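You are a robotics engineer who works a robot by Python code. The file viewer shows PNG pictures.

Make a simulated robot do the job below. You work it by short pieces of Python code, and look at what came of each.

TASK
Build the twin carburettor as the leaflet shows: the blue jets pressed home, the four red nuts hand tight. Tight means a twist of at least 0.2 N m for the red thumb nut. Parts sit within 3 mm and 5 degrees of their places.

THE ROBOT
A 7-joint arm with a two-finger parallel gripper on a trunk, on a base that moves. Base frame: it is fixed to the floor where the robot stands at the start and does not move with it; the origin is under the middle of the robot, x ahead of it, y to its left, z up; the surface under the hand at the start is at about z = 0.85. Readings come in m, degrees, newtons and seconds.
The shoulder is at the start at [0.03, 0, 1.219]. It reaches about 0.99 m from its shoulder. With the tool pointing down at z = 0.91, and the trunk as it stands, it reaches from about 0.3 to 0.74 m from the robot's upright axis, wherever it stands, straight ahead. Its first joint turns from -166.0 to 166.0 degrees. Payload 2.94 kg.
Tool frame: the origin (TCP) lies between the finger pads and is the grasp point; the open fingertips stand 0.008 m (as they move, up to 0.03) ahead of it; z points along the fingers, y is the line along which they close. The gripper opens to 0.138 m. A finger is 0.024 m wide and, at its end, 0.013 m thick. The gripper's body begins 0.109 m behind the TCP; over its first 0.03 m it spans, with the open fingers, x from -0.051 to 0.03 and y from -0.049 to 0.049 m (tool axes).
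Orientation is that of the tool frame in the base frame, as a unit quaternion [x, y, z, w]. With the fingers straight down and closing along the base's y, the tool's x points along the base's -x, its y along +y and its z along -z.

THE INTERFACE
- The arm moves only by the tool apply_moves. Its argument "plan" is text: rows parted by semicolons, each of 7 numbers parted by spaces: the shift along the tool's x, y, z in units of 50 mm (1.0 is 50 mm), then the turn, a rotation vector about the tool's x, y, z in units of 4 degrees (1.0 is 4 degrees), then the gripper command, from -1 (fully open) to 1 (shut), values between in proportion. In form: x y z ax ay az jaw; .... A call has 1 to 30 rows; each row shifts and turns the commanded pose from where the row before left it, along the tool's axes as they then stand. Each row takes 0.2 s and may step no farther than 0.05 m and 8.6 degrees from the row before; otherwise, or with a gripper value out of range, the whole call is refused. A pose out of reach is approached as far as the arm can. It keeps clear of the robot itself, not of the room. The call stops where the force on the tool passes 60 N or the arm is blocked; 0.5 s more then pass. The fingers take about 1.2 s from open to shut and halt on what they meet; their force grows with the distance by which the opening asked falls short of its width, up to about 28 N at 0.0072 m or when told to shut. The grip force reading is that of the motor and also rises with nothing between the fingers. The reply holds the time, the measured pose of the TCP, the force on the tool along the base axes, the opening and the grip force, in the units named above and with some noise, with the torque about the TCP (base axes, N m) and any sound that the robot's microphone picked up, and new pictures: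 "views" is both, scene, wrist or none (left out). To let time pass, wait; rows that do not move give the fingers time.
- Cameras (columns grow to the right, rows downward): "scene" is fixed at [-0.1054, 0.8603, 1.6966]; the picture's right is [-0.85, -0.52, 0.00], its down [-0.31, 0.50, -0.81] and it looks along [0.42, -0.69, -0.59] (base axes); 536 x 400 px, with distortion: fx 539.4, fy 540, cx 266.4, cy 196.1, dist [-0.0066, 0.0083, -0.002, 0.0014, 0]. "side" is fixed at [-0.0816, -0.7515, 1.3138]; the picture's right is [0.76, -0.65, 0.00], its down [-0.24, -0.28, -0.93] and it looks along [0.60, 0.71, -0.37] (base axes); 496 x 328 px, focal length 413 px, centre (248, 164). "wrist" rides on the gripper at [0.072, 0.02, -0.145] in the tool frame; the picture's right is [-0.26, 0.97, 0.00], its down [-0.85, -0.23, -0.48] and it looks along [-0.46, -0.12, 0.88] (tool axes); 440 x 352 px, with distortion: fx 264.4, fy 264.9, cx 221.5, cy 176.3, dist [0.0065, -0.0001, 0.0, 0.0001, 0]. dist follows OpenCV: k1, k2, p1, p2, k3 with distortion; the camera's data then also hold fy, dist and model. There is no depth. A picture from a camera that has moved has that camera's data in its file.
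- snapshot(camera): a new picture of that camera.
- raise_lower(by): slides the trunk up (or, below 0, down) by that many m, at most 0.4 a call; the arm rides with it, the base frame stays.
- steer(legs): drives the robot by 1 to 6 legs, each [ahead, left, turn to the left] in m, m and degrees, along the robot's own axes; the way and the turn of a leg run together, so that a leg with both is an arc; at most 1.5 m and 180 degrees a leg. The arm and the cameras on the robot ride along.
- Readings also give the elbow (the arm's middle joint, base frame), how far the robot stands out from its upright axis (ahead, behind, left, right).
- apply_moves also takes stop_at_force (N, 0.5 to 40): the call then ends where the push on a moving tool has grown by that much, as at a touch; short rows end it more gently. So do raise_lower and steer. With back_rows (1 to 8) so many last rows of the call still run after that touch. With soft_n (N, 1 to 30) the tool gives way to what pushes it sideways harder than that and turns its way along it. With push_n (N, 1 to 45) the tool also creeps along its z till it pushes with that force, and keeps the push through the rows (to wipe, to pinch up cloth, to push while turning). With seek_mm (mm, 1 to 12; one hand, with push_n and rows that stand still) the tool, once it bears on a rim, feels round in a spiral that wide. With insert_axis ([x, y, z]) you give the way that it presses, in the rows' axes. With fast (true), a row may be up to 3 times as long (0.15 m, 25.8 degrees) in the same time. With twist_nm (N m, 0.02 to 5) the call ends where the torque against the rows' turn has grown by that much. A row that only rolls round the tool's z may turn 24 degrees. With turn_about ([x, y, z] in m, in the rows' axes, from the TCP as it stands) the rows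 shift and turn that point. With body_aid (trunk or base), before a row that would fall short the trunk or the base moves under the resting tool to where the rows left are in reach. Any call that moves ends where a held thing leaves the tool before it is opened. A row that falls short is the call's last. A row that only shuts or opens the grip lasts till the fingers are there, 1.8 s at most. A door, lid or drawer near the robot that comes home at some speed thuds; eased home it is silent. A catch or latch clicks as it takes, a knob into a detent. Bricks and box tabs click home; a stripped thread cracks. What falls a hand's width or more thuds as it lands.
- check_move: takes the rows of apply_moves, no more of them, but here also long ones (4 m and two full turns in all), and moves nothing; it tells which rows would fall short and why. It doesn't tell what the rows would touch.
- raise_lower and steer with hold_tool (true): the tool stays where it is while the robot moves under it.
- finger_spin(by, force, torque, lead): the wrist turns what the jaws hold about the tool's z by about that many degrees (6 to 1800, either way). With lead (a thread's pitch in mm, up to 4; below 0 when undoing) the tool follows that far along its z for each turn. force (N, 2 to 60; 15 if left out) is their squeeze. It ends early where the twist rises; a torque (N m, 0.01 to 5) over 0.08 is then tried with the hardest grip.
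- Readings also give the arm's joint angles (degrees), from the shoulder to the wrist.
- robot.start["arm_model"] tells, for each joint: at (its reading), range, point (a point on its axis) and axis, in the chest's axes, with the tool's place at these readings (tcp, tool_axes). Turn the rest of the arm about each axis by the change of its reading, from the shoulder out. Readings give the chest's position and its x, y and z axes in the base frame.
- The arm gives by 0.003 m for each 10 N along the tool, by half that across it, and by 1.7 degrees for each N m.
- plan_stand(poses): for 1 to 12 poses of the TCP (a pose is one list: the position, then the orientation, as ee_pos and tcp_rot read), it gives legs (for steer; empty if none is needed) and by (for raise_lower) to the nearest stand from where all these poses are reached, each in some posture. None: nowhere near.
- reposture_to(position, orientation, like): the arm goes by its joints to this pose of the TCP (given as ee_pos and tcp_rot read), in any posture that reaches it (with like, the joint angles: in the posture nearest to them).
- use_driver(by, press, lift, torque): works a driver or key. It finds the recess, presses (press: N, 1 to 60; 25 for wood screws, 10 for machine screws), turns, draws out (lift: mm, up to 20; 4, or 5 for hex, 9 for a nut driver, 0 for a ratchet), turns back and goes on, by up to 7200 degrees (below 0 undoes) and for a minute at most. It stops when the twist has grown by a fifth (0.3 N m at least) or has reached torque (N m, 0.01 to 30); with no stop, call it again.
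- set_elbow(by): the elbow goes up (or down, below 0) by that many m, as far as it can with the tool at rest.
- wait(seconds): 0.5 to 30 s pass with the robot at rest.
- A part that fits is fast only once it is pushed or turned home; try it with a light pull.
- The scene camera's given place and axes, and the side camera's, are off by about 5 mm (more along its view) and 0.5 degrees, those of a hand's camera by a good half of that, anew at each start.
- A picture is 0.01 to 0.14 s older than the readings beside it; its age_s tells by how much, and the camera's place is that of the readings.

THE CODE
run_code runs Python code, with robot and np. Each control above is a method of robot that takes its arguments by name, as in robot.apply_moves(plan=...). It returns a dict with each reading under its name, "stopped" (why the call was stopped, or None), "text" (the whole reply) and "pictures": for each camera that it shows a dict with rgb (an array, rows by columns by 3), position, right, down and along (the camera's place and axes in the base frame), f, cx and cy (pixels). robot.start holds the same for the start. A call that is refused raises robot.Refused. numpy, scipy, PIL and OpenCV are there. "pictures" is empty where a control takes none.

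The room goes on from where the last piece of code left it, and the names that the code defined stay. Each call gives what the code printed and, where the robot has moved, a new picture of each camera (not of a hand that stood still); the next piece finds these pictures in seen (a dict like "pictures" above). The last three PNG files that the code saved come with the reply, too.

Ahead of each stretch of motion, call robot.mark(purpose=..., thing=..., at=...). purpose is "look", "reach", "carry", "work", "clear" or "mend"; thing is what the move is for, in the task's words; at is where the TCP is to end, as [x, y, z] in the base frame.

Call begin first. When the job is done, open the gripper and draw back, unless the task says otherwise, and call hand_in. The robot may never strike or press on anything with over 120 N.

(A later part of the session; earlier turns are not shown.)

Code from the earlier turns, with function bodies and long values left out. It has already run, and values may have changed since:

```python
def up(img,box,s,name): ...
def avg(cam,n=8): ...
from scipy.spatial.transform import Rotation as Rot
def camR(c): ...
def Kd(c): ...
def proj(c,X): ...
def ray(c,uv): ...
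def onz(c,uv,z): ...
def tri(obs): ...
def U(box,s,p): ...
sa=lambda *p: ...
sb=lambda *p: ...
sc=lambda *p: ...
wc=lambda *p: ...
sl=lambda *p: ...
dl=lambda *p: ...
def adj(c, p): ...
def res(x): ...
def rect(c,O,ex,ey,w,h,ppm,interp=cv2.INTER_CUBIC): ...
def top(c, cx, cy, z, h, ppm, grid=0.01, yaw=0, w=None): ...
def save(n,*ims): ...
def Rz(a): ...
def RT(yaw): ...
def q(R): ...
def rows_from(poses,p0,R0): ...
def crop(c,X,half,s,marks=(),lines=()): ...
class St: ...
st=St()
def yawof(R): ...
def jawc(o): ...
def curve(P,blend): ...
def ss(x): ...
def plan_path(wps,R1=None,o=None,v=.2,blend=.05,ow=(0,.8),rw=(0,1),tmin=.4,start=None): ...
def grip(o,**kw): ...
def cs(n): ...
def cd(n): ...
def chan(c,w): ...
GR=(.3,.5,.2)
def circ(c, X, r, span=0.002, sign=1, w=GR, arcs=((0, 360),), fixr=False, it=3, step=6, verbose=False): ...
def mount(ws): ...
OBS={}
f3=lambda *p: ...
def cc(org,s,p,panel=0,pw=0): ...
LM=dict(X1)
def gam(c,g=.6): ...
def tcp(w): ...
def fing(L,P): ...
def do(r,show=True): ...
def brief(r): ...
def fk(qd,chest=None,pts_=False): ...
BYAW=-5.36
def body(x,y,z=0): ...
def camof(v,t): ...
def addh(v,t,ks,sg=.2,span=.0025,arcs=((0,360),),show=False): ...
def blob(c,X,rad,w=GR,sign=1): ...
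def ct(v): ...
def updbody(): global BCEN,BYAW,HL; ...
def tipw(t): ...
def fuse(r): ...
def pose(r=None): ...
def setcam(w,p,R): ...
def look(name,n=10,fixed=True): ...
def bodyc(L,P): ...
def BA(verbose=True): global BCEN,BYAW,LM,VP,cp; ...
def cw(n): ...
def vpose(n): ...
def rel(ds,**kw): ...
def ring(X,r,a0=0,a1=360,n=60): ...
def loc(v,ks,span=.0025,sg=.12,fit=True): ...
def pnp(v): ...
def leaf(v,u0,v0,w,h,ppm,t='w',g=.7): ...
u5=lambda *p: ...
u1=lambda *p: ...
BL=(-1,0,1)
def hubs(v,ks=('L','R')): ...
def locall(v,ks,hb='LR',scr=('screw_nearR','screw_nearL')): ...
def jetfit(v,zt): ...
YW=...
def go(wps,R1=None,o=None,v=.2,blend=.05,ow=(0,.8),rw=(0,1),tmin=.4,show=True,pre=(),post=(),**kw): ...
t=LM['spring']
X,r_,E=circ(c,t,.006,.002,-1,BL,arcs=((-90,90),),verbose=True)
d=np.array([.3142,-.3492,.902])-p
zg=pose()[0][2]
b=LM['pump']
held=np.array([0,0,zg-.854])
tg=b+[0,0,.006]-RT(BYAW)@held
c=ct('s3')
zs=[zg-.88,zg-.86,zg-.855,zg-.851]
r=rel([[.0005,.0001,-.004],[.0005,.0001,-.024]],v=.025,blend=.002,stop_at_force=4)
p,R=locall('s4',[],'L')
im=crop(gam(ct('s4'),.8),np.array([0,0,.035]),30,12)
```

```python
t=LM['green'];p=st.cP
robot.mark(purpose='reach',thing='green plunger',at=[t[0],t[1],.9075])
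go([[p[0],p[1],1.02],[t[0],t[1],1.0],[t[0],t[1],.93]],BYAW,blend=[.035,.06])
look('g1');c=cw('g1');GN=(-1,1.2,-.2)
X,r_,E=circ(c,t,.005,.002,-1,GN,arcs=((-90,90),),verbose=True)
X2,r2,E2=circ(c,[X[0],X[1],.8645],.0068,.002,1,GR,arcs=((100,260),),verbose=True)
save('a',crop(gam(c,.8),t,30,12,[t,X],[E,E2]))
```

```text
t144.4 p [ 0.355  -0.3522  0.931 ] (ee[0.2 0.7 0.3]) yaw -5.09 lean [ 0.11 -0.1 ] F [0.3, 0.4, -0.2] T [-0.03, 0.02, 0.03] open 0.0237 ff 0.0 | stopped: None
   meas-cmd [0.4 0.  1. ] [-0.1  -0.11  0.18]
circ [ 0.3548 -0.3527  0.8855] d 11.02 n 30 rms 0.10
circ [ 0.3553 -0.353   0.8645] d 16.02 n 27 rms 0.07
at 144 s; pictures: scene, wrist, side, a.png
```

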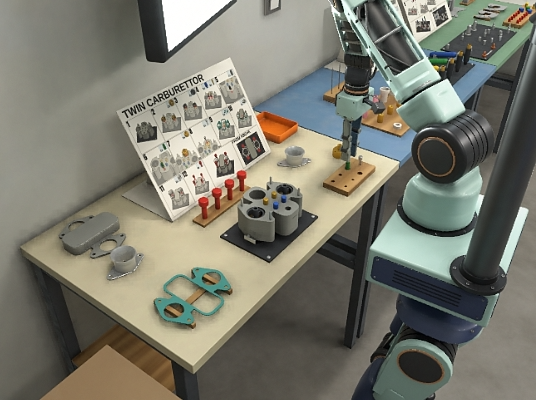

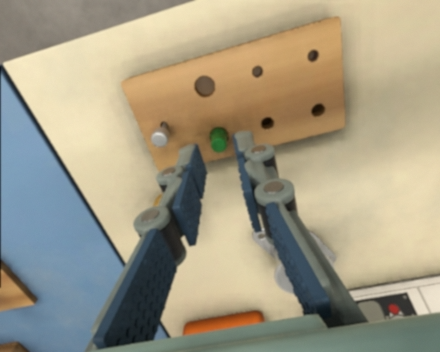

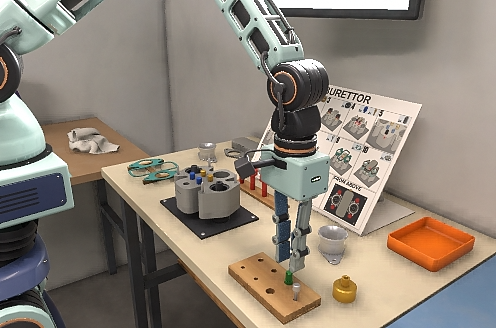

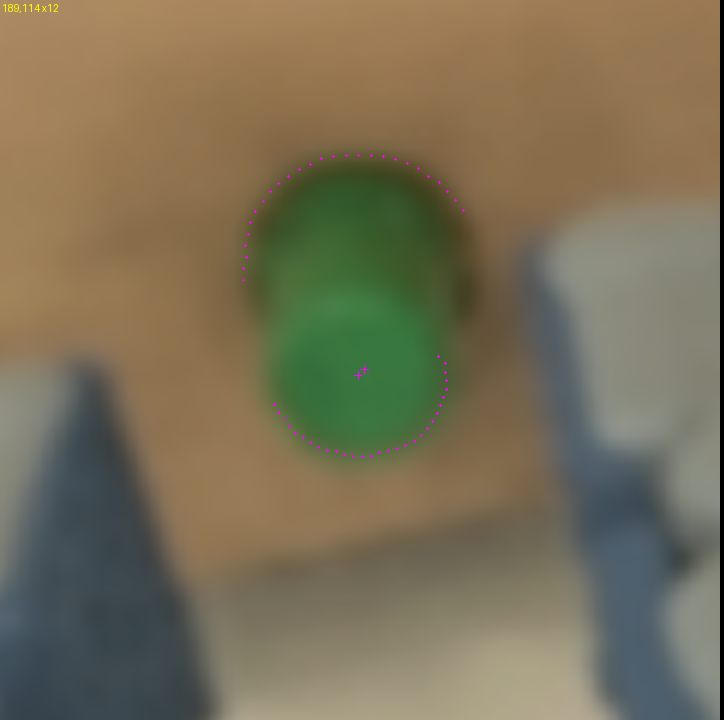

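```python
p,R=vpose('g1');d=np.array([.355,-.3528,.9075])-p;print(d)
rel([[d[0],d[1]*.7,d[2]/2],[d[0],d[1]*.7,d[2]]],v=.06,blend=.005)
grip(.007)
zg=pose()[0][2]
b=LM['pump'];held=np.array([0,0,zg-.854]);tg=b+[0,0,.006]-RT(BYAW)@held;p=st.cP
robot.mark(purpose='carry',thing='green plunger into the pump bore',at=[b[0],b[1],.966])
go([[p[0],p[1],.935],[p[0],p[1]+.02,1.025],[tg[0]-.005,tg[1],1.025],tg],BYAW,blend=[.01,.06,.025])
look('g2');p,R=locall('g2',[],'L')
c=ct('g2')
X,r_,E=circ(c,[0,0,zg-.8855],.0054,.002,-1,GN,arcs=((140,215),),fixr=True,step=3,verbose=True)
X2,r2,E2=circ(c,held,.0064,.002,-1,GN,arcs=((-95,30),),fixr=True,step=3,verbose=True)
X3,r3,E3=circ(cw('g2'),b,.0071,.001,1,arcs=((140,250),),fixr=True,step=3,verbose=True)
print('tip - hole',(p+R@X2-b)*1000,(X3-b)*1000)
save('a',crop(gam(c,.7),np.array([0,0,.04]),30,14,[X,X2],[E,E2]),crop(cd('g2'),b+[0,0,.02],22,18,[p+R@X2,b]))
```

```text
[ 0.     -0.0006 -0.0235]
t145.3 p [ 0.3531 -0.3522  0.9051] (ee[-0.8  0.1 -0.1]) yaw -5.10 lean [ 0.04 -0.03] F [0.3, 0.1, 0.4] T [-0.04, -0.03, 0.01] open 0.0237 ff 0.1 | stopped: None
   meas-cmd [-1.5  0.4 -1.4] [-0.03 -0.04  0.17]
t146.9 p [ 0.3536 -0.3522  0.905 ] (ee[-0.8  0.2 -0.1]) yaw -5.10 lean [ 0.1  -0.09] F [-0.5, 0.8, -0.5] T [-0.02, -0.02, 0.0] open 0.0122 ff 13.3 | stopped: None
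   > mean force: [-0.16, 0.08, 0.03]
t150.5 p [ 0.3639 -0.0203  0.9902] (ee[0.4 0.3 0.5]) yaw -5.10 lean [0.11 0.02] F [1.3, -0.4, -0.9] T [-0.03, 0.01, 0.0] open 0.0122 ff 16.4 | stopped: None
   meas-cmd [-0.3  1.9 -0.2] [ 0.02 -0.11  0.17]
screw_nearR [ 0.1 -0.3] | screw_nearL [-0.1 -0.3] | hubL d 8.04 [-0.1  0.1] 60  | 

pnp cost 0.4 tcp [ 0.364  -0.0204  0.9903] vis-read [ 0.13 -0.12  0.07] vis-cmd [-0.15  1.76 -0.17] lean [0.13 0.01]
circ [-0.0005 -0.0005  0.0195] d 10.80 n 25 rms 0.36
circ [-0.0002 -0.0006  0.051 ] d 12.80 n 42 rms 0.17
circ [ 0.3642 -0.022   0.9334] d 14.20 n 37 rms 0.07
tip - hole [0.1262 1.144  5.8319] [0.0776 0.2109 0.    ]
at 150 s; pictures: scene, wrist, side, a.png
```

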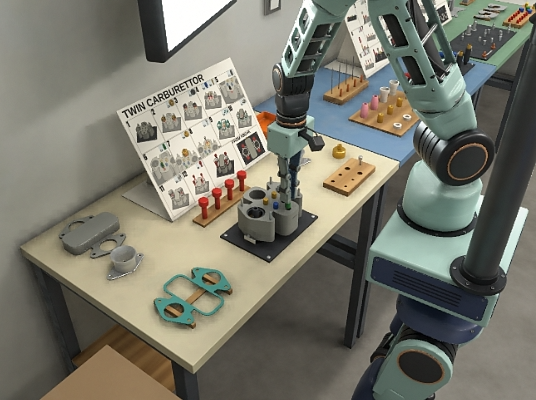

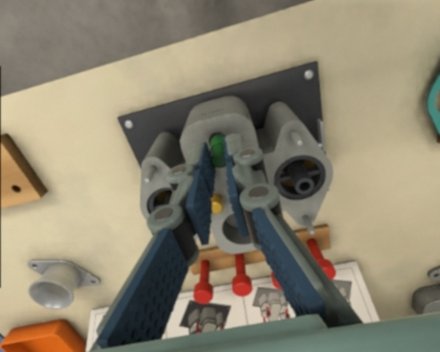

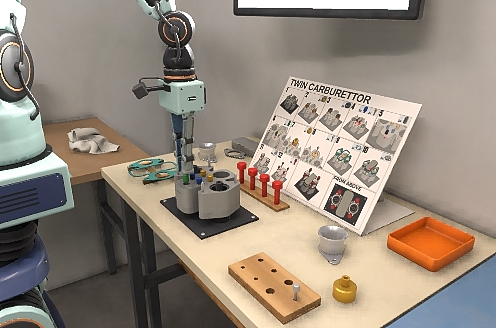

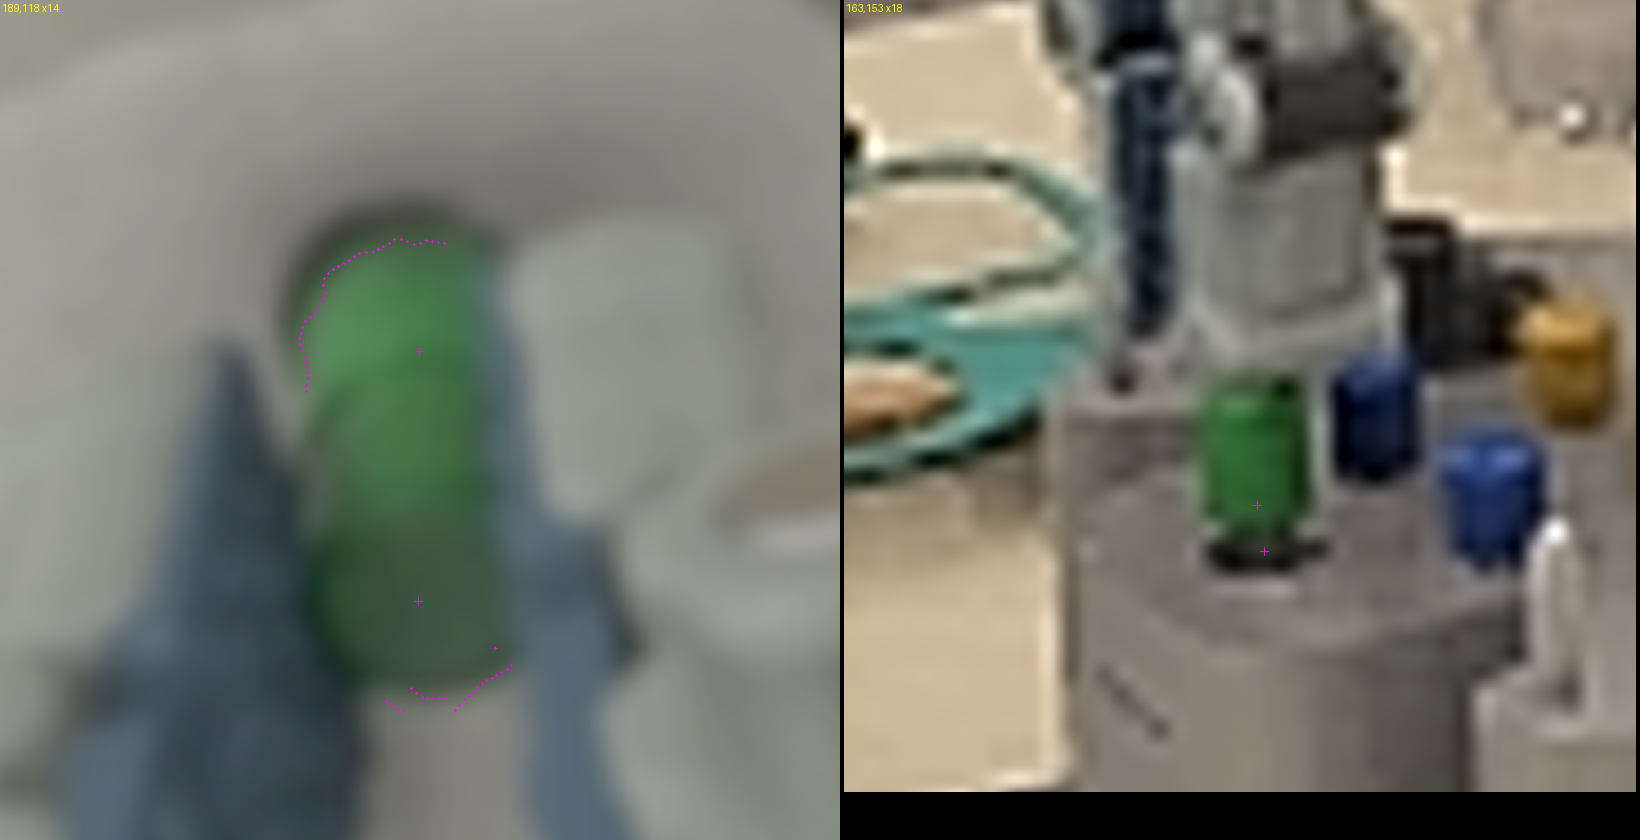

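```python
r=rel([[0,-.001,-.003],[0,-.001,-.0245]],v=.025,blend=.002,stop_at_force=4)
look('g3');p,R=locall('g3',[],'L')
im=crop(gam(ct('g3'),.8),np.array([0,0,.035]),30,12)
if p[2]<.972:
    robot.mark(purpose='clear',thing='green plunger',at=list(st.cP))
    grip(.024)
    look('g4');locall('g4',[],'L')
    save('a',im,crop(gam(cw('g4'),.7),b,30,12,[b+[0,0,z] for z in(.005,.01,.015)]))
else: save('a',im)
```

```text
t152.8 p [ 0.3642 -0.0228  0.9676] (ee[ 0.2 -0.1  0.1]) yaw -5.12 lean [0.13 0.  ] F [-1.2, 0.5, 0.4] T [0.04, -0.04, -0.01] open 0.0122 ff 16.4 | stopped: stopped in row 9: the force on the tool changed by as much as was asked; the commanded pose now lies on the row's line, as far along as the tool got
   > stopped in row 9: the force on the tool changed by as much as was asked; the commanded pose now lies on the row's line, as far along as the tool got
   meas-cmd [0.1 0.4 0. ] [ 0.   -0.13  0.15]
screw_nearR [ 0. -0.] | screw_nearL [-0.5 -0.1] | hubL d 8.11 [-0.1 -0.3] 60  | 

pnp cost 0.7 tcp [ 0.3642 -0.0226  0.9678] vis-read [-0.01  0.24  0.2 ] vis-cmd [0.06 0.61 0.2 ] lean [0.14 0.01]
t153.3 p [ 0.3648 -0.0235  0.9678] (ee[-0.5 -0.1 -0.9]) yaw -5.08 lean [0.12 0.  ] F [-0.1, -0.2, -0.2] T [0.01, -0.02, 0.01] open 0.024 ff 0.1 | stopped: None
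   > mean force: [-0.35, 0.34, 0.17]
screw_nearR [ 0.  -0.1] | screw_nearL [-0.3 -0.2] | hubL d 8.14 [ 0.  -0.1] 60  | 

pnp cost 0.6 tcp [ 0.3648 -0.0235  0.9678] vis-read [0.02 0.07 0.04] vis-cmd [ 0.64 -0.28  0.23] lean [0.13 0.  ]
at 153 s; pictures: scene, wrist, side, a.png
```

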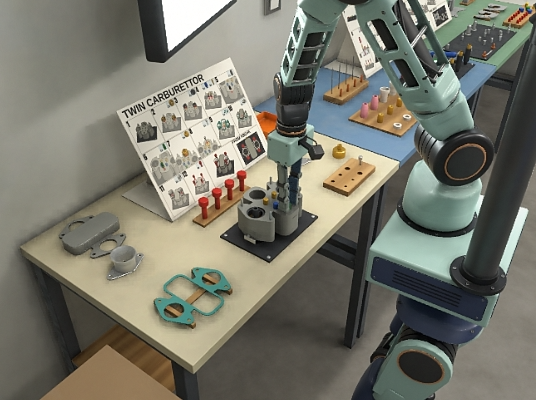

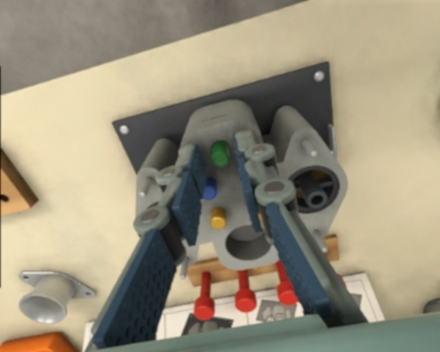

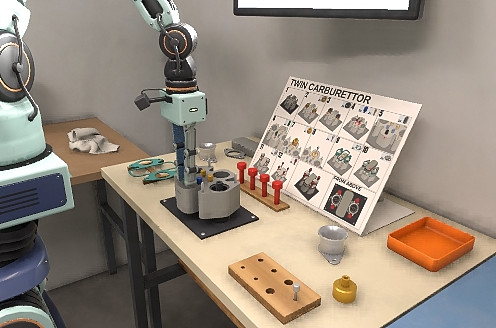

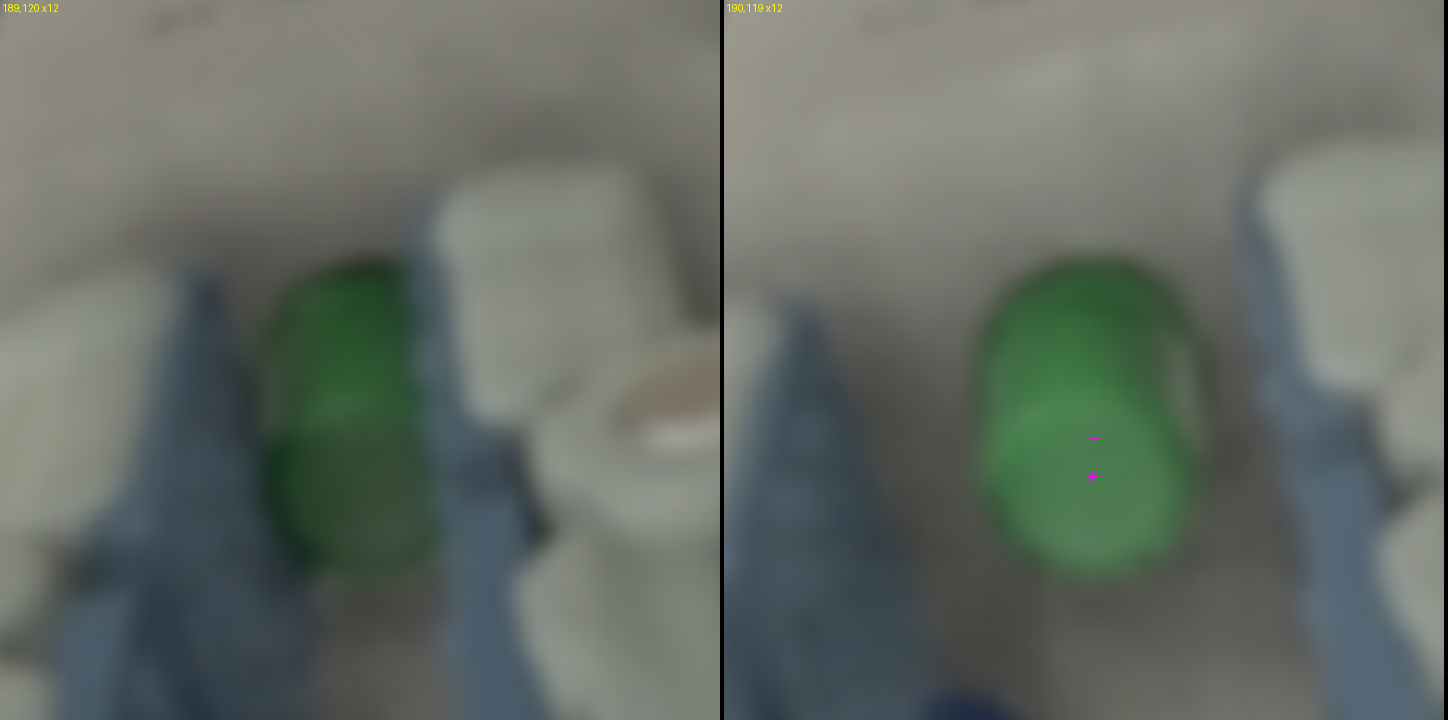

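```python
t=LM['float'];print(t)
c=cw('v1')
for z in(.870,.874):
    X,r_,E=circ(c,[t[0],t[1],z],.019,.003,-1,(1,0,0),verbose=True)
c=cw('v2');X,r_,E=circ(c,t,.007,.0015,-1,(1,1,0),arcs=((-30,100),),verbose=True)
save('a',crop(cd('start'),t-[0,0,.018],22,16,lines=[ring([t[0],t[1],z],.0195,n=30) for z in(.85,.873)]+[ring(t,.007,n=14)]),crop(gam(cw('a3'),.6),LM['bowl'],44,8,lines=[ring(LM['bowl']-[0,0,z],.0202,n=50) for z in(0,.02,.03)]))
save('b',crop(cw('j1'),t-[0,0,.018],32,11,lines=[ring([t[0],t[1],z],.0195,n=30) for z in(.85,.873)]+[ring(t,.007,n=14)]),crop(cw('t1'),t-[0,0,.018],32,11,lines=[ring([t[0],t[1],z],.0195,n=30) for z in(.85,.873)]+[ring(t,.007,n=14)]))
```

```text
[ 0.4143 -0.4252  0.8877]
circ [ 0.4139 -0.4256  0.87  ] d 35.81 n 46 rms 0.07
circ [ 0.4143 -0.4252  0.874 ] d 35.22 n 46 rms 0.07
circ [ 0.4147 -0.4248  0.8877] d 13.26 n 17 rms 0.05
at 153 s; pictures: a.png, b.png
```

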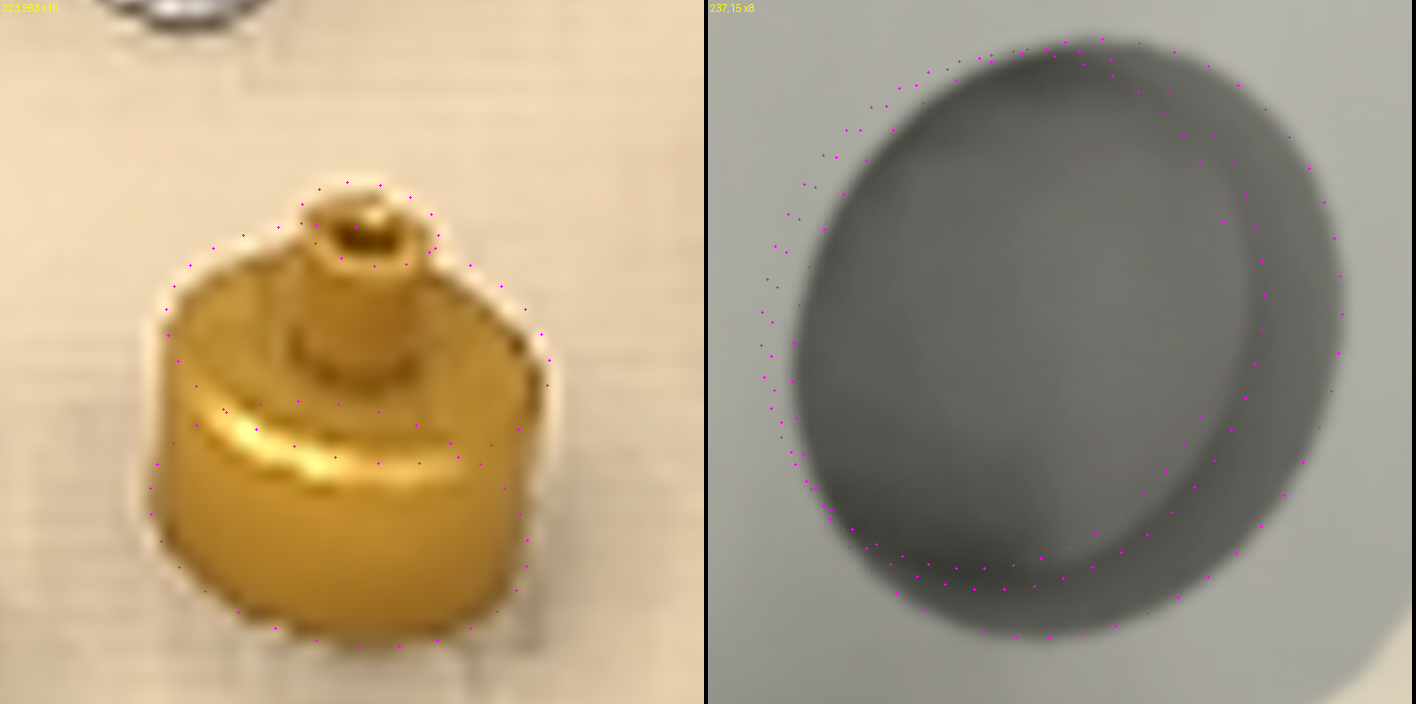

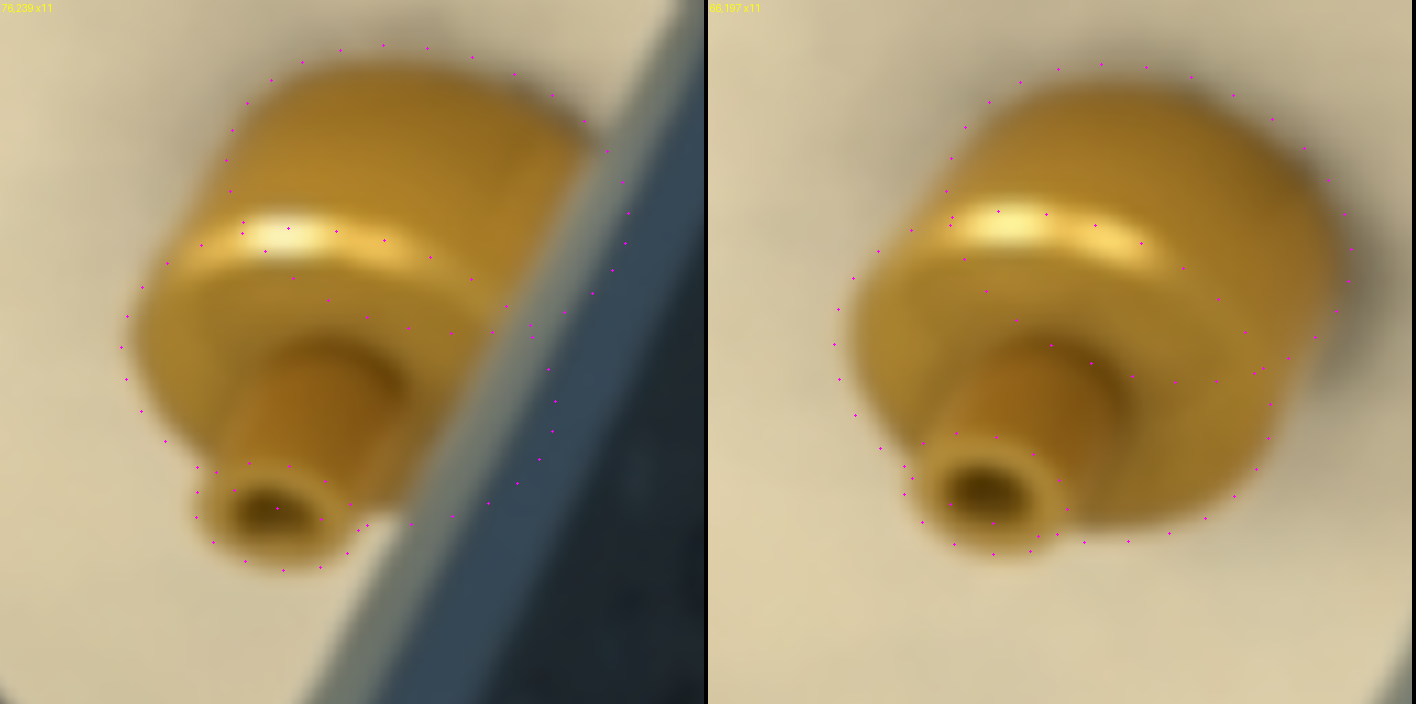

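```python
t=LM['float'];p=st.cP
robot.mark(purpose='reach',thing='brass float',at=[t[0],t[1],.9097])
go([[p[0],p[1],1.02],[t[0],t[1],1.0],[t[0],t[1],.932]],BYAW,.031,blend=[.035,.06],ow=(.3,.8))
look('f1');c=cw('f1')
X,r_,E=circ(c,t,.0038,.002,1,(1,1,0),verbose=True)
save('a',crop(gam(c,.8),t,40,9,[t,X],[E,ring([X[0],X[1],.873],.019)]),crop(cd('f1'),LM['jetL']+[-.008,-.016,.007],20,18,[LM[k]+[0,0,z] for k in('jetL','jetR','pump') for z in(0,.014)]))
```

```text
t157.0 p [ 0.4147 -0.4249  0.931 ] (ee[ 0.7  0.8 -0.5]) yaw -5.12 lean [ 0.1  -0.13] F [-0.4, -0.1, -0.8] T [0.03, -0.01, -0.01] open 0.0309 ff 0.0 | stopped: None
   meas-cmd [ 0.4  0.4 -1. ] [-0.13 -0.1   0.15]
circ [ 0.4148 -0.4248  0.8877] d 7.30 n 60 rms 0.07
at 157 s; pictures: scene, wrist, side, a.png
```

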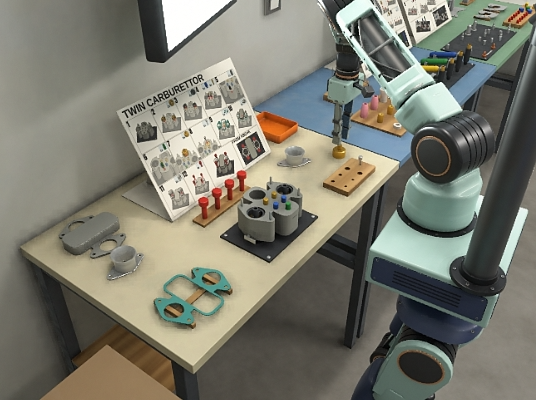

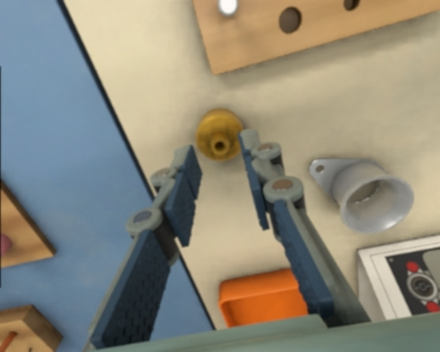

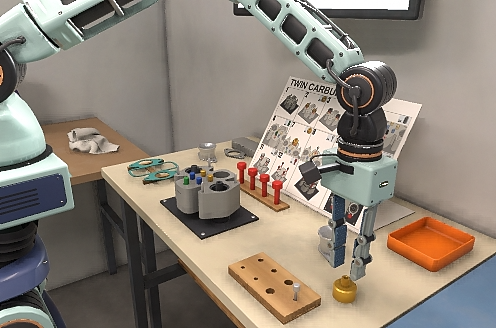

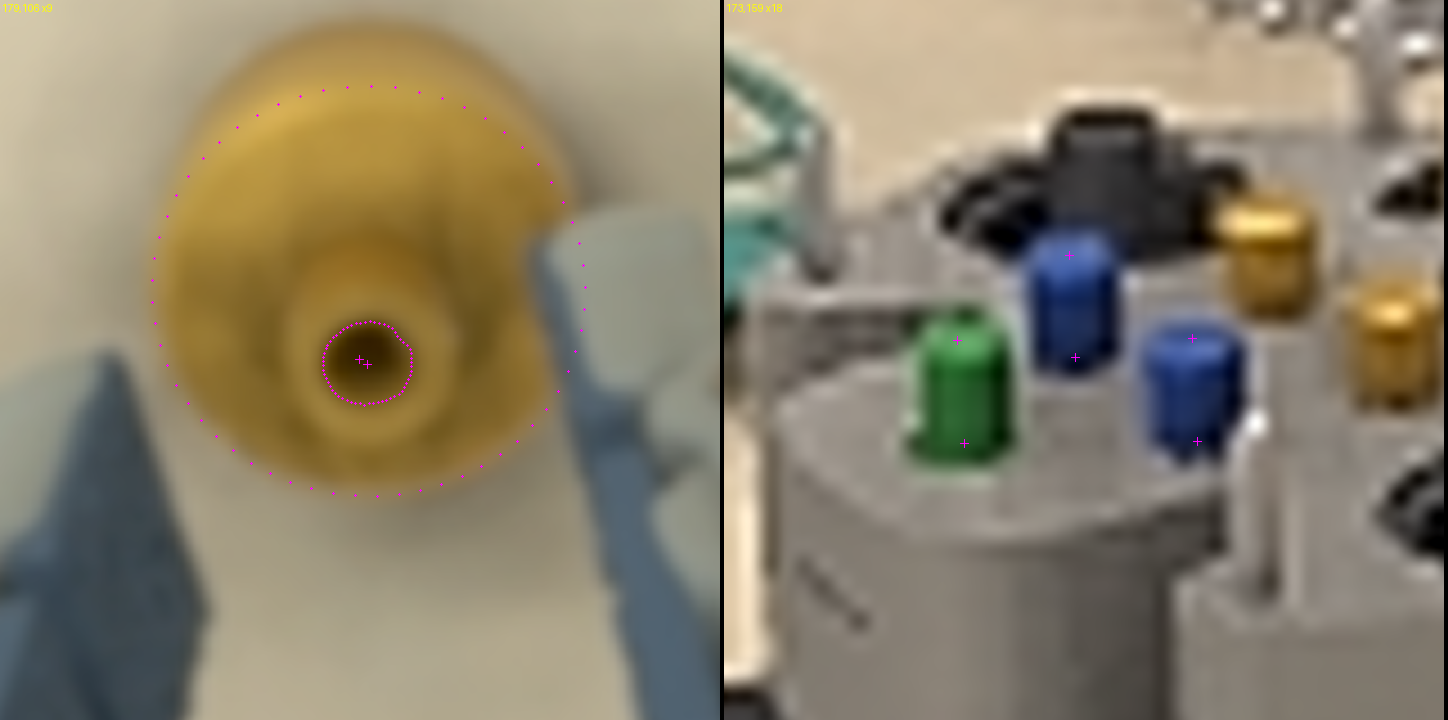

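```python
p,R=vpose('f1');d=np.array([X[0],X[1],.9103])-p;print(d)
rel([[d[0],d[1],d[2]/2],d],v=.06,blend=.005)
grip(.0085)
zg=pose()[0][2]
b=LM['bowl'];held=np.array([0,0,zg-.851]);tg=b+[0,0,.007]-RT(BYAW)@held;p=st.cP
robot.mark(purpose='carry',thing='float into its bowl',at=[b[0],b[1],.967])
go([[p[0],p[1],1.035],[tg[0],tg[1],1.035],tg],BYAW,blend=[.1,.03])
look('f2');p,R=locall('f2',[],'LR')
c=ct('f2')
X,r_,E=circ(c,[0,0,zg-.8877],.0037,.002,1,(1,1,0),verbose=True)
X2,r2,E2=circ(c,held,.0185,.002,-1,YW,arcs=((-70,40),),fixr=True,step=3,verbose=True)
X3,r3,E3=circ(cw('f2'),b,.0202,.0012,1,arcs=((140,240),),fixr=True,step=3,verbose=True)
print('bottom - hole',(p+R@X2-b)*1000,(p+R@[X[0],X[1],held[2]]-b)*1000,(X3-b)*1000)
save('a',crop(gam(c,.7),np.array([0,0,.045]),44,10,[X,X2],[E,E2]),crop(cd('f2'),b+[0,0,.02],22,18,lines=[ring(p+R@X2,.019,n=30)]))
```

```text
[ 0.0002  0.0001 -0.0207]
t157.9 p [ 0.4152 -0.4243  0.9112] (ee[-0.   0.7  0.4]) yaw -5.09 lean [ 0.13 -0.15] F [-0.3, -0.1, -0.3] T [-0.07, -0.01, -0.03] open 0.0309 ff 0.0 | stopped: None
   meas-cmd [ 0.8  0.8 -0.1] [-0.15 -0.13  0.18]
t158.9 p [ 0.4153 -0.4239  0.9115] (ee[-0.3 -0.2 -0.5]) yaw -5.04 lean [ 0.11 -0.12] F [0.3, -0.2, -0.3] T [0.0, 0.0, -0.02] open 0.0137 ff 18.8 | stopped: None
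   > mean force: [0.08, 0.05, 0.4]
t162.7 p [ 0.4563 -0.0302  1.002 ] (ee[-0.7 -0.4  1. ]) yaw -5.09 lean [ 0.11 -0.15] F [0.5, 0.4, -0.4] T [0.0, -0.01, 0.01] open 0.0137 ff 18.9 | stopped: None
   meas-cmd [1.5 0.3 1.1] [-0.15 -0.11  0.17]
screw_nearR [-0.2  1. ] | Traceback (most recent call last):
  File "code74", line 9, in <module>
    look('f2');p,R=locall('f2',[],'LR')
                   ~~~~~~^^^^^^^^^^^^^^
  File "code42", line 6, in locall
    u0=proj(c,LM[k]);u=blob(c,LM[k],7)
                       ~~~~^^^^^^^^^^^
  File "code19", line 23, in blob
    m=np.hypot(xx-u[0],yy-u[1])<rad; v=I[m]; t=(v.max()+v.min())/2; ww=np.clip(v-t,0,None)
                                                ~~~~~^^
ValueError: zero-size array to reduction operation maximum which has no identity
at 163 s; pictures: scene, wrist, side
```

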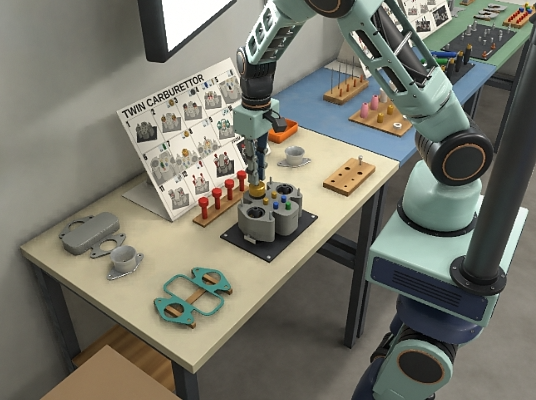

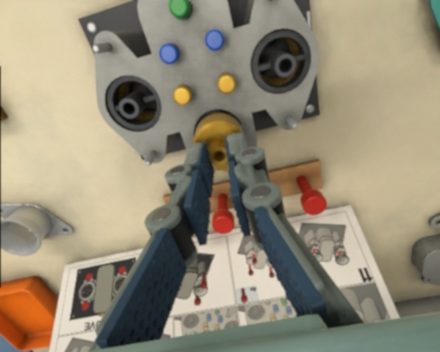

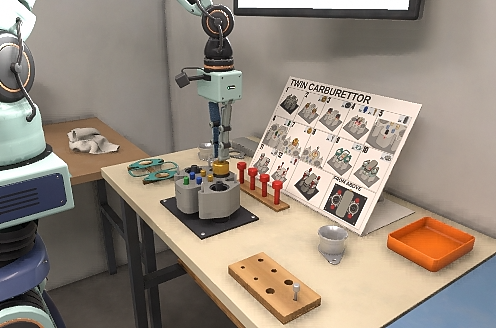

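```python
def locall(v,ks,hb='LR',scr=('screw_nearR','screw_nearL')):
    c=cw(v)
    for k in scr:
        u0=proj(c,LM[k])
        if not(8<u0[0]<432 and 8<u0[1]<344): continue
        u=blob(c,LM[k],7)
        if np.linalg.norm(u-u0)<3.5: OBS[(k,v,'w')]=(u,.3)
        print(k,np.round(u-u0,1),end=' | ')
    hubs(v,hb); return loc(v,ks)
p,R=locall('f2',['barrelL','barrelR'],'LR')
c=ct('f2')
X,r_,E=circ(c,[0,0,zg-.8877],.0037,.002,1,(1,1,0),verbose=True)
X2,r2,E2=circ(c,held,.0185,.002,-1,YW,arcs=((-70,40),),fixr=True,step=3,verbose=True)
X3,r3,E3=circ(cw('f2'),b,.0202,.0012,1,arcs=((140,240),),fixr=True,step=3,verbose=True)
print('bottom - hole',(p+R@X2-b)*1000,(p+R@[X[0],X[1],held[2]]-b)*1000,(X3-b)*1000)
save('a',crop(gam(c,.7),np.array([0,0,.045]),44,10,[X,X2],[E,E2]),crop(cd('f2'),b+[0,0,.02],22,18,lines=[ring(p+R@X2,.019,n=30)]))
```

```text
screw_nearR [-0.2  1. ] | hubL d 8.54 [ 0.6 -0.8] 60  | hubR d 8.24 [ 0.6 -0.4] 60  | 
barrelL d 43.37 [ 0.6 -0.7] 60  | barrelR d 43.29 [ 0.5 -0.4] 60  | 
pnp cost 1.8 tcp [ 0.4557 -0.0297  1.0026] vis-read [-0.62  0.58  0.55] vis-cmd [0.9  0.91 1.63] lean [ 0.1  -0.09]
circ [0.0008 0.0001 0.0238] d 7.31 n 60 rms 0.13
circ [0.0019 0.0002 0.0605] d 37.00 n 37 rms 0.37
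circ [ 0.4549 -0.0307  0.9334] d 40.40 n 34 rms 0.11
bottom - hole [-0.8527  1.1376  8.6262] [0.1811 1.0312 8.6281] [ 0.037  -0.0913  0.    ]
at 163 s; pictures: a.png
```

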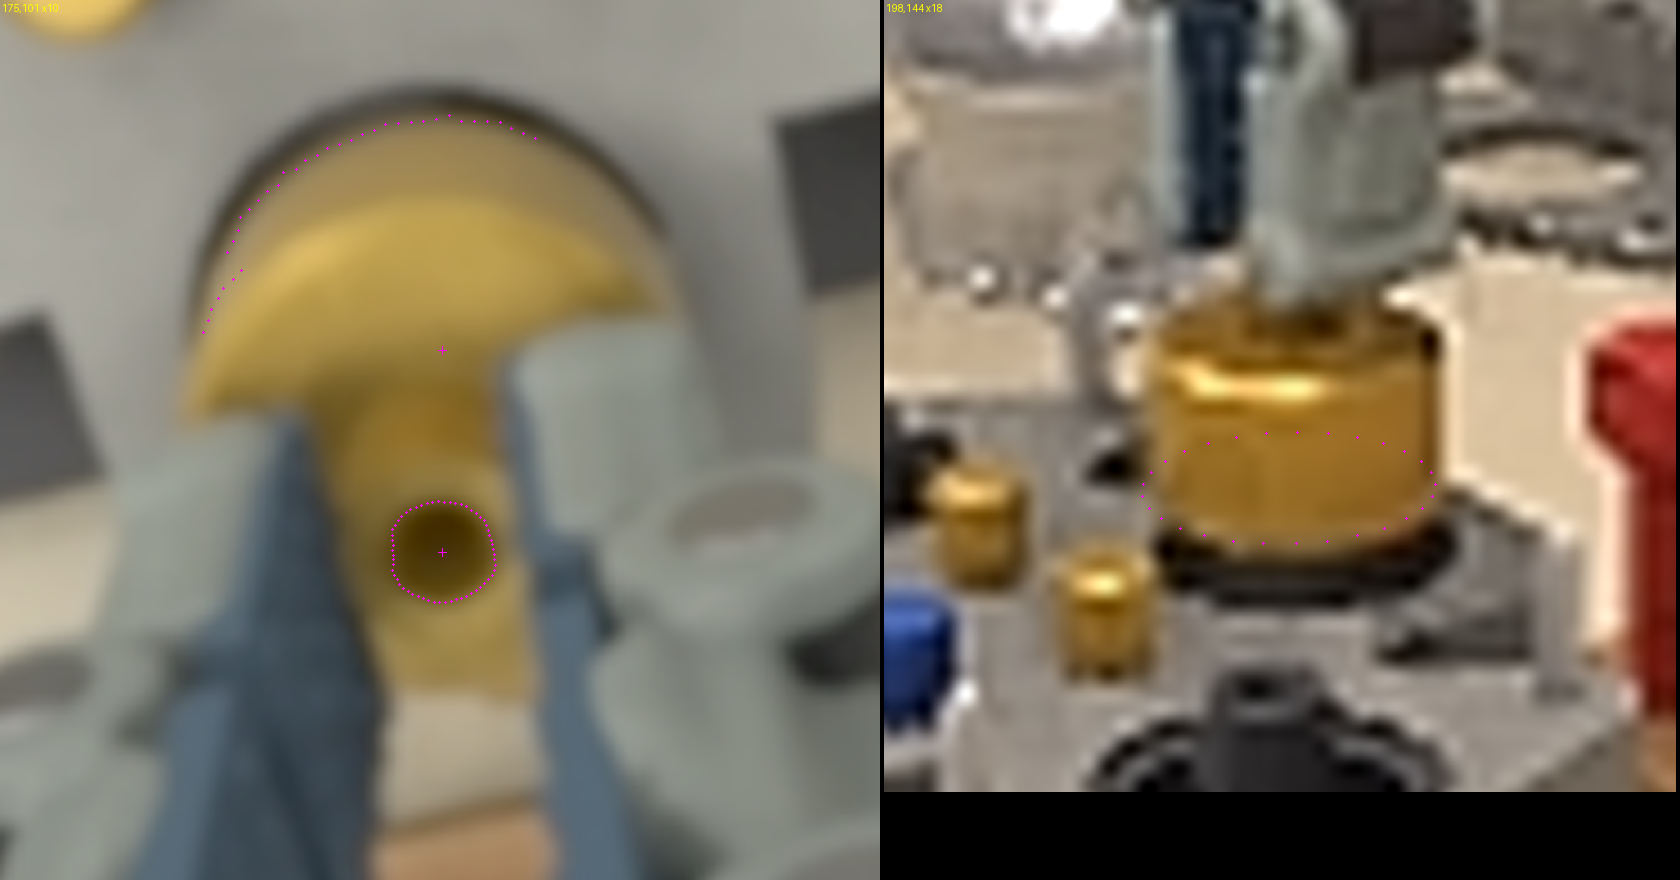

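```python
r=rel([[0,-.0009,-.004],[0,-.0009,-.035]],v=.025,blend=.002,stop_at_force=4)
look('f3');p,R=locall('f3',['barrelL','barrelR'],'LR')
im=crop(gam(ct('f3'),.8),np.array([0,0,.035]),40,9)
if p[2]<.973:
    robot.mark(purpose='clear',thing='float',at=list(st.cP))
    grip(.025)
    look('f4');locall('f4',['barrelL','barrelR'],'LR');c=cw('f4')
    for z in(.01,.012,.014):
        X,r_,E=circ(c,b+[0,0,z],.0037,.002,1,(1,1,0));print(z,(X-b)*1000,r_*2000)
    save('a',im,crop(gam(c,.7),b,40,9,[X],[E]))
else: save('a',im)
```

```text
t165.5 p [ 0.4543 -0.0313  0.9692] (ee[-0.2  0.2 -0.4]) yaw -5.06 lean [ 0.13 -0.06] F [0.2, -0.8, 0.6] T [-0.01, 0.01, 0.01] open 0.0137 ff 18.3 | stopped: stopped in row 12: the force on the tool changed by as much as was asked; the commanded pose now lies on the row's line, as far along as the tool got
   > stopped in row 12: the force on the tool changed by as much as was asked; the commanded pose now lies on the row's line, as far along as the tool got
   meas-cmd [-0.5  0.1  0. ] [-0.06 -0.13  0.2 ]
screw_nearR [-0.2 -0.5] | hubL d 8.50 [-0.6 -0.4] 60  | hubR d 8.19 [-0.5  0.2] 60  | 
barrelL d 43.33 [-0.5 -0.3] 60  | barrelR d 43.22 [-0.5  0.3] 60  | 
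pnp cost 1.6 tcp [ 0.4547 -0.0312  0.97  ] vis-read [0.37 0.11 0.83] vis-cmd [-0.15  0.24  0.83] lean [ 0.18 -0.05]
t166.1 p [ 0.4542 -0.0313  0.9691] (ee[-0.2  0.2 -0.3]) yaw -5.06 lean [ 0.13 -0.07] F [-0.7, 1.3, 0.7] T [-0.02, 0.0, 0.01] open 0.0253 ff 0.0 | stopped: None
   > mean force: [0.11, -0.14, 0.13]
screw_nearR [-0.2 -0.5] | hubL d 8.50 [-0.6 -0.4] 60  | hubR d 8.18 [-0.6  0.2] 60  | 
barrelL d 43.33 [-0.6 -0.3] 60  | barrelR d 43.20 [-0.6  0.3] 60  | 
pnp cost 1.6 tcp [ 0.4547 -0.0312  0.97  ] vis-read [0.4  0.12 0.85] vis-cmd [-0.16  0.25  0.81] lean [ 0.18 -0.05]
0.01 [ 0.2309 -0.9748 10.    ] 7.62301015023132
0.012 [-0.6147 -0.6424 12.    ] 7.538046629646646
0.014 [-1.4579 -0.3071 14.    ] 7.439254066991607
at 166 s; pictures: scene, wrist, side, a.png
```

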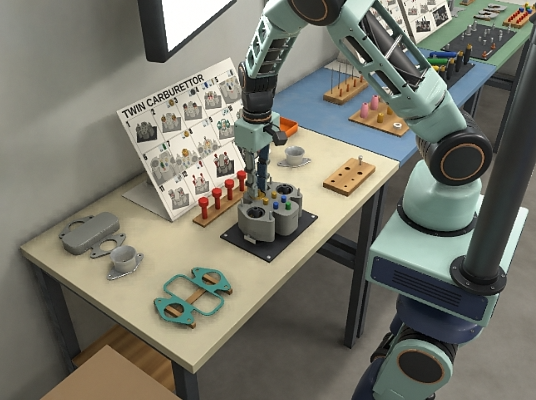

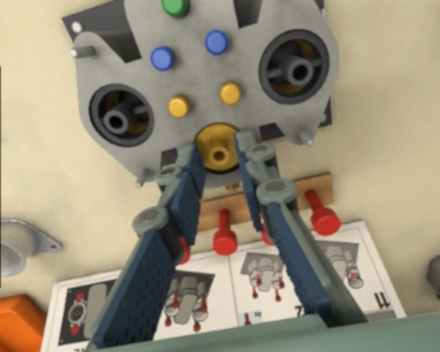

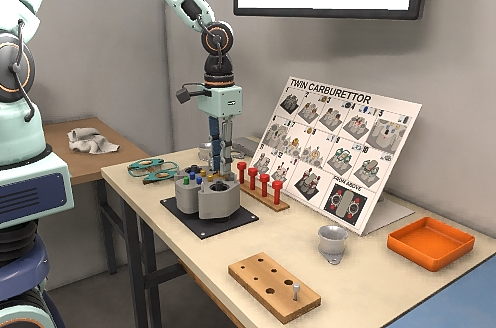

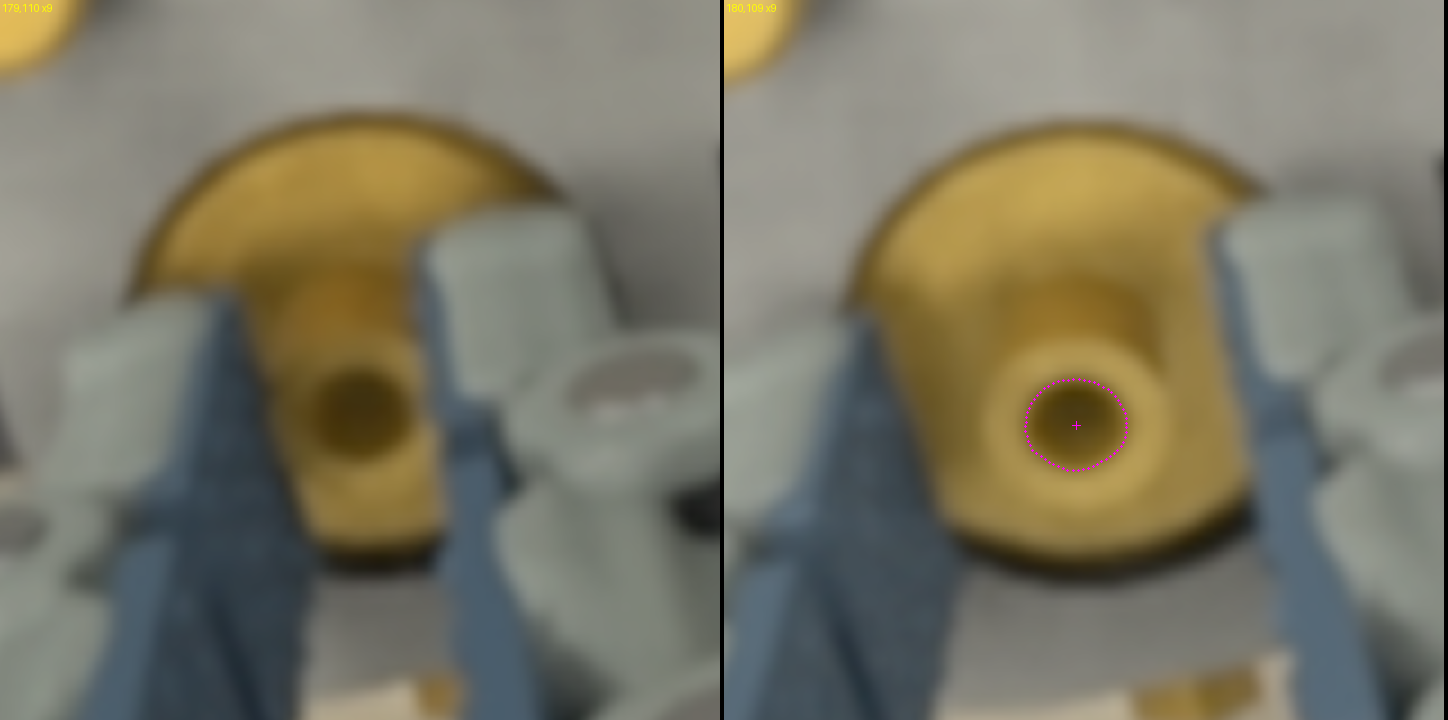

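```python
LM['neck']=b+np.array([-.0007,-.0006,.0124])
t=LM['needle'];p=st.cP
robot.mark(purpose='reach',thing='needle',at=[t[0],t[1],.9145])
go([[p[0],p[1],1.02],[t[0],t[1],1.0],[t[0],t[1],.936]],BYAW,blend=[.035,.06])
look('n1');c=cw('n1')
X,r_,E=circ(c,t,.005,.002,-1,BL,arcs=((-90,90),),verbose=True)
save('a',crop(gam(c,.8),t,30,12,[t,X],[E,ring([X[0],X[1],.8645],.003,n=12)]),crop(cd('start'),t-[0,0,.012],14,25,[t-[0,0,z] for z in(0,.01,.02,.0275)]))
```

```text
t169.6 p [ 0.3321 -0.3891  0.9356] (ee[-0.2  0.2 -0. ]) yaw -5.11 lean [ 0.1 -0.1] F [-0.2, -0.2, 0.6] T [-0.01, 0.01, -0.01] open 0.0253 ff 0.0 | stopped: None
   meas-cmd [-0.7  0.7 -0.4] [-0.1  -0.1   0.16]
circ [ 0.3334 -0.3899  0.8922] d 11.68 n 30 rms 0.17
at 170 s; pictures: scene, wrist, side, a.png
```

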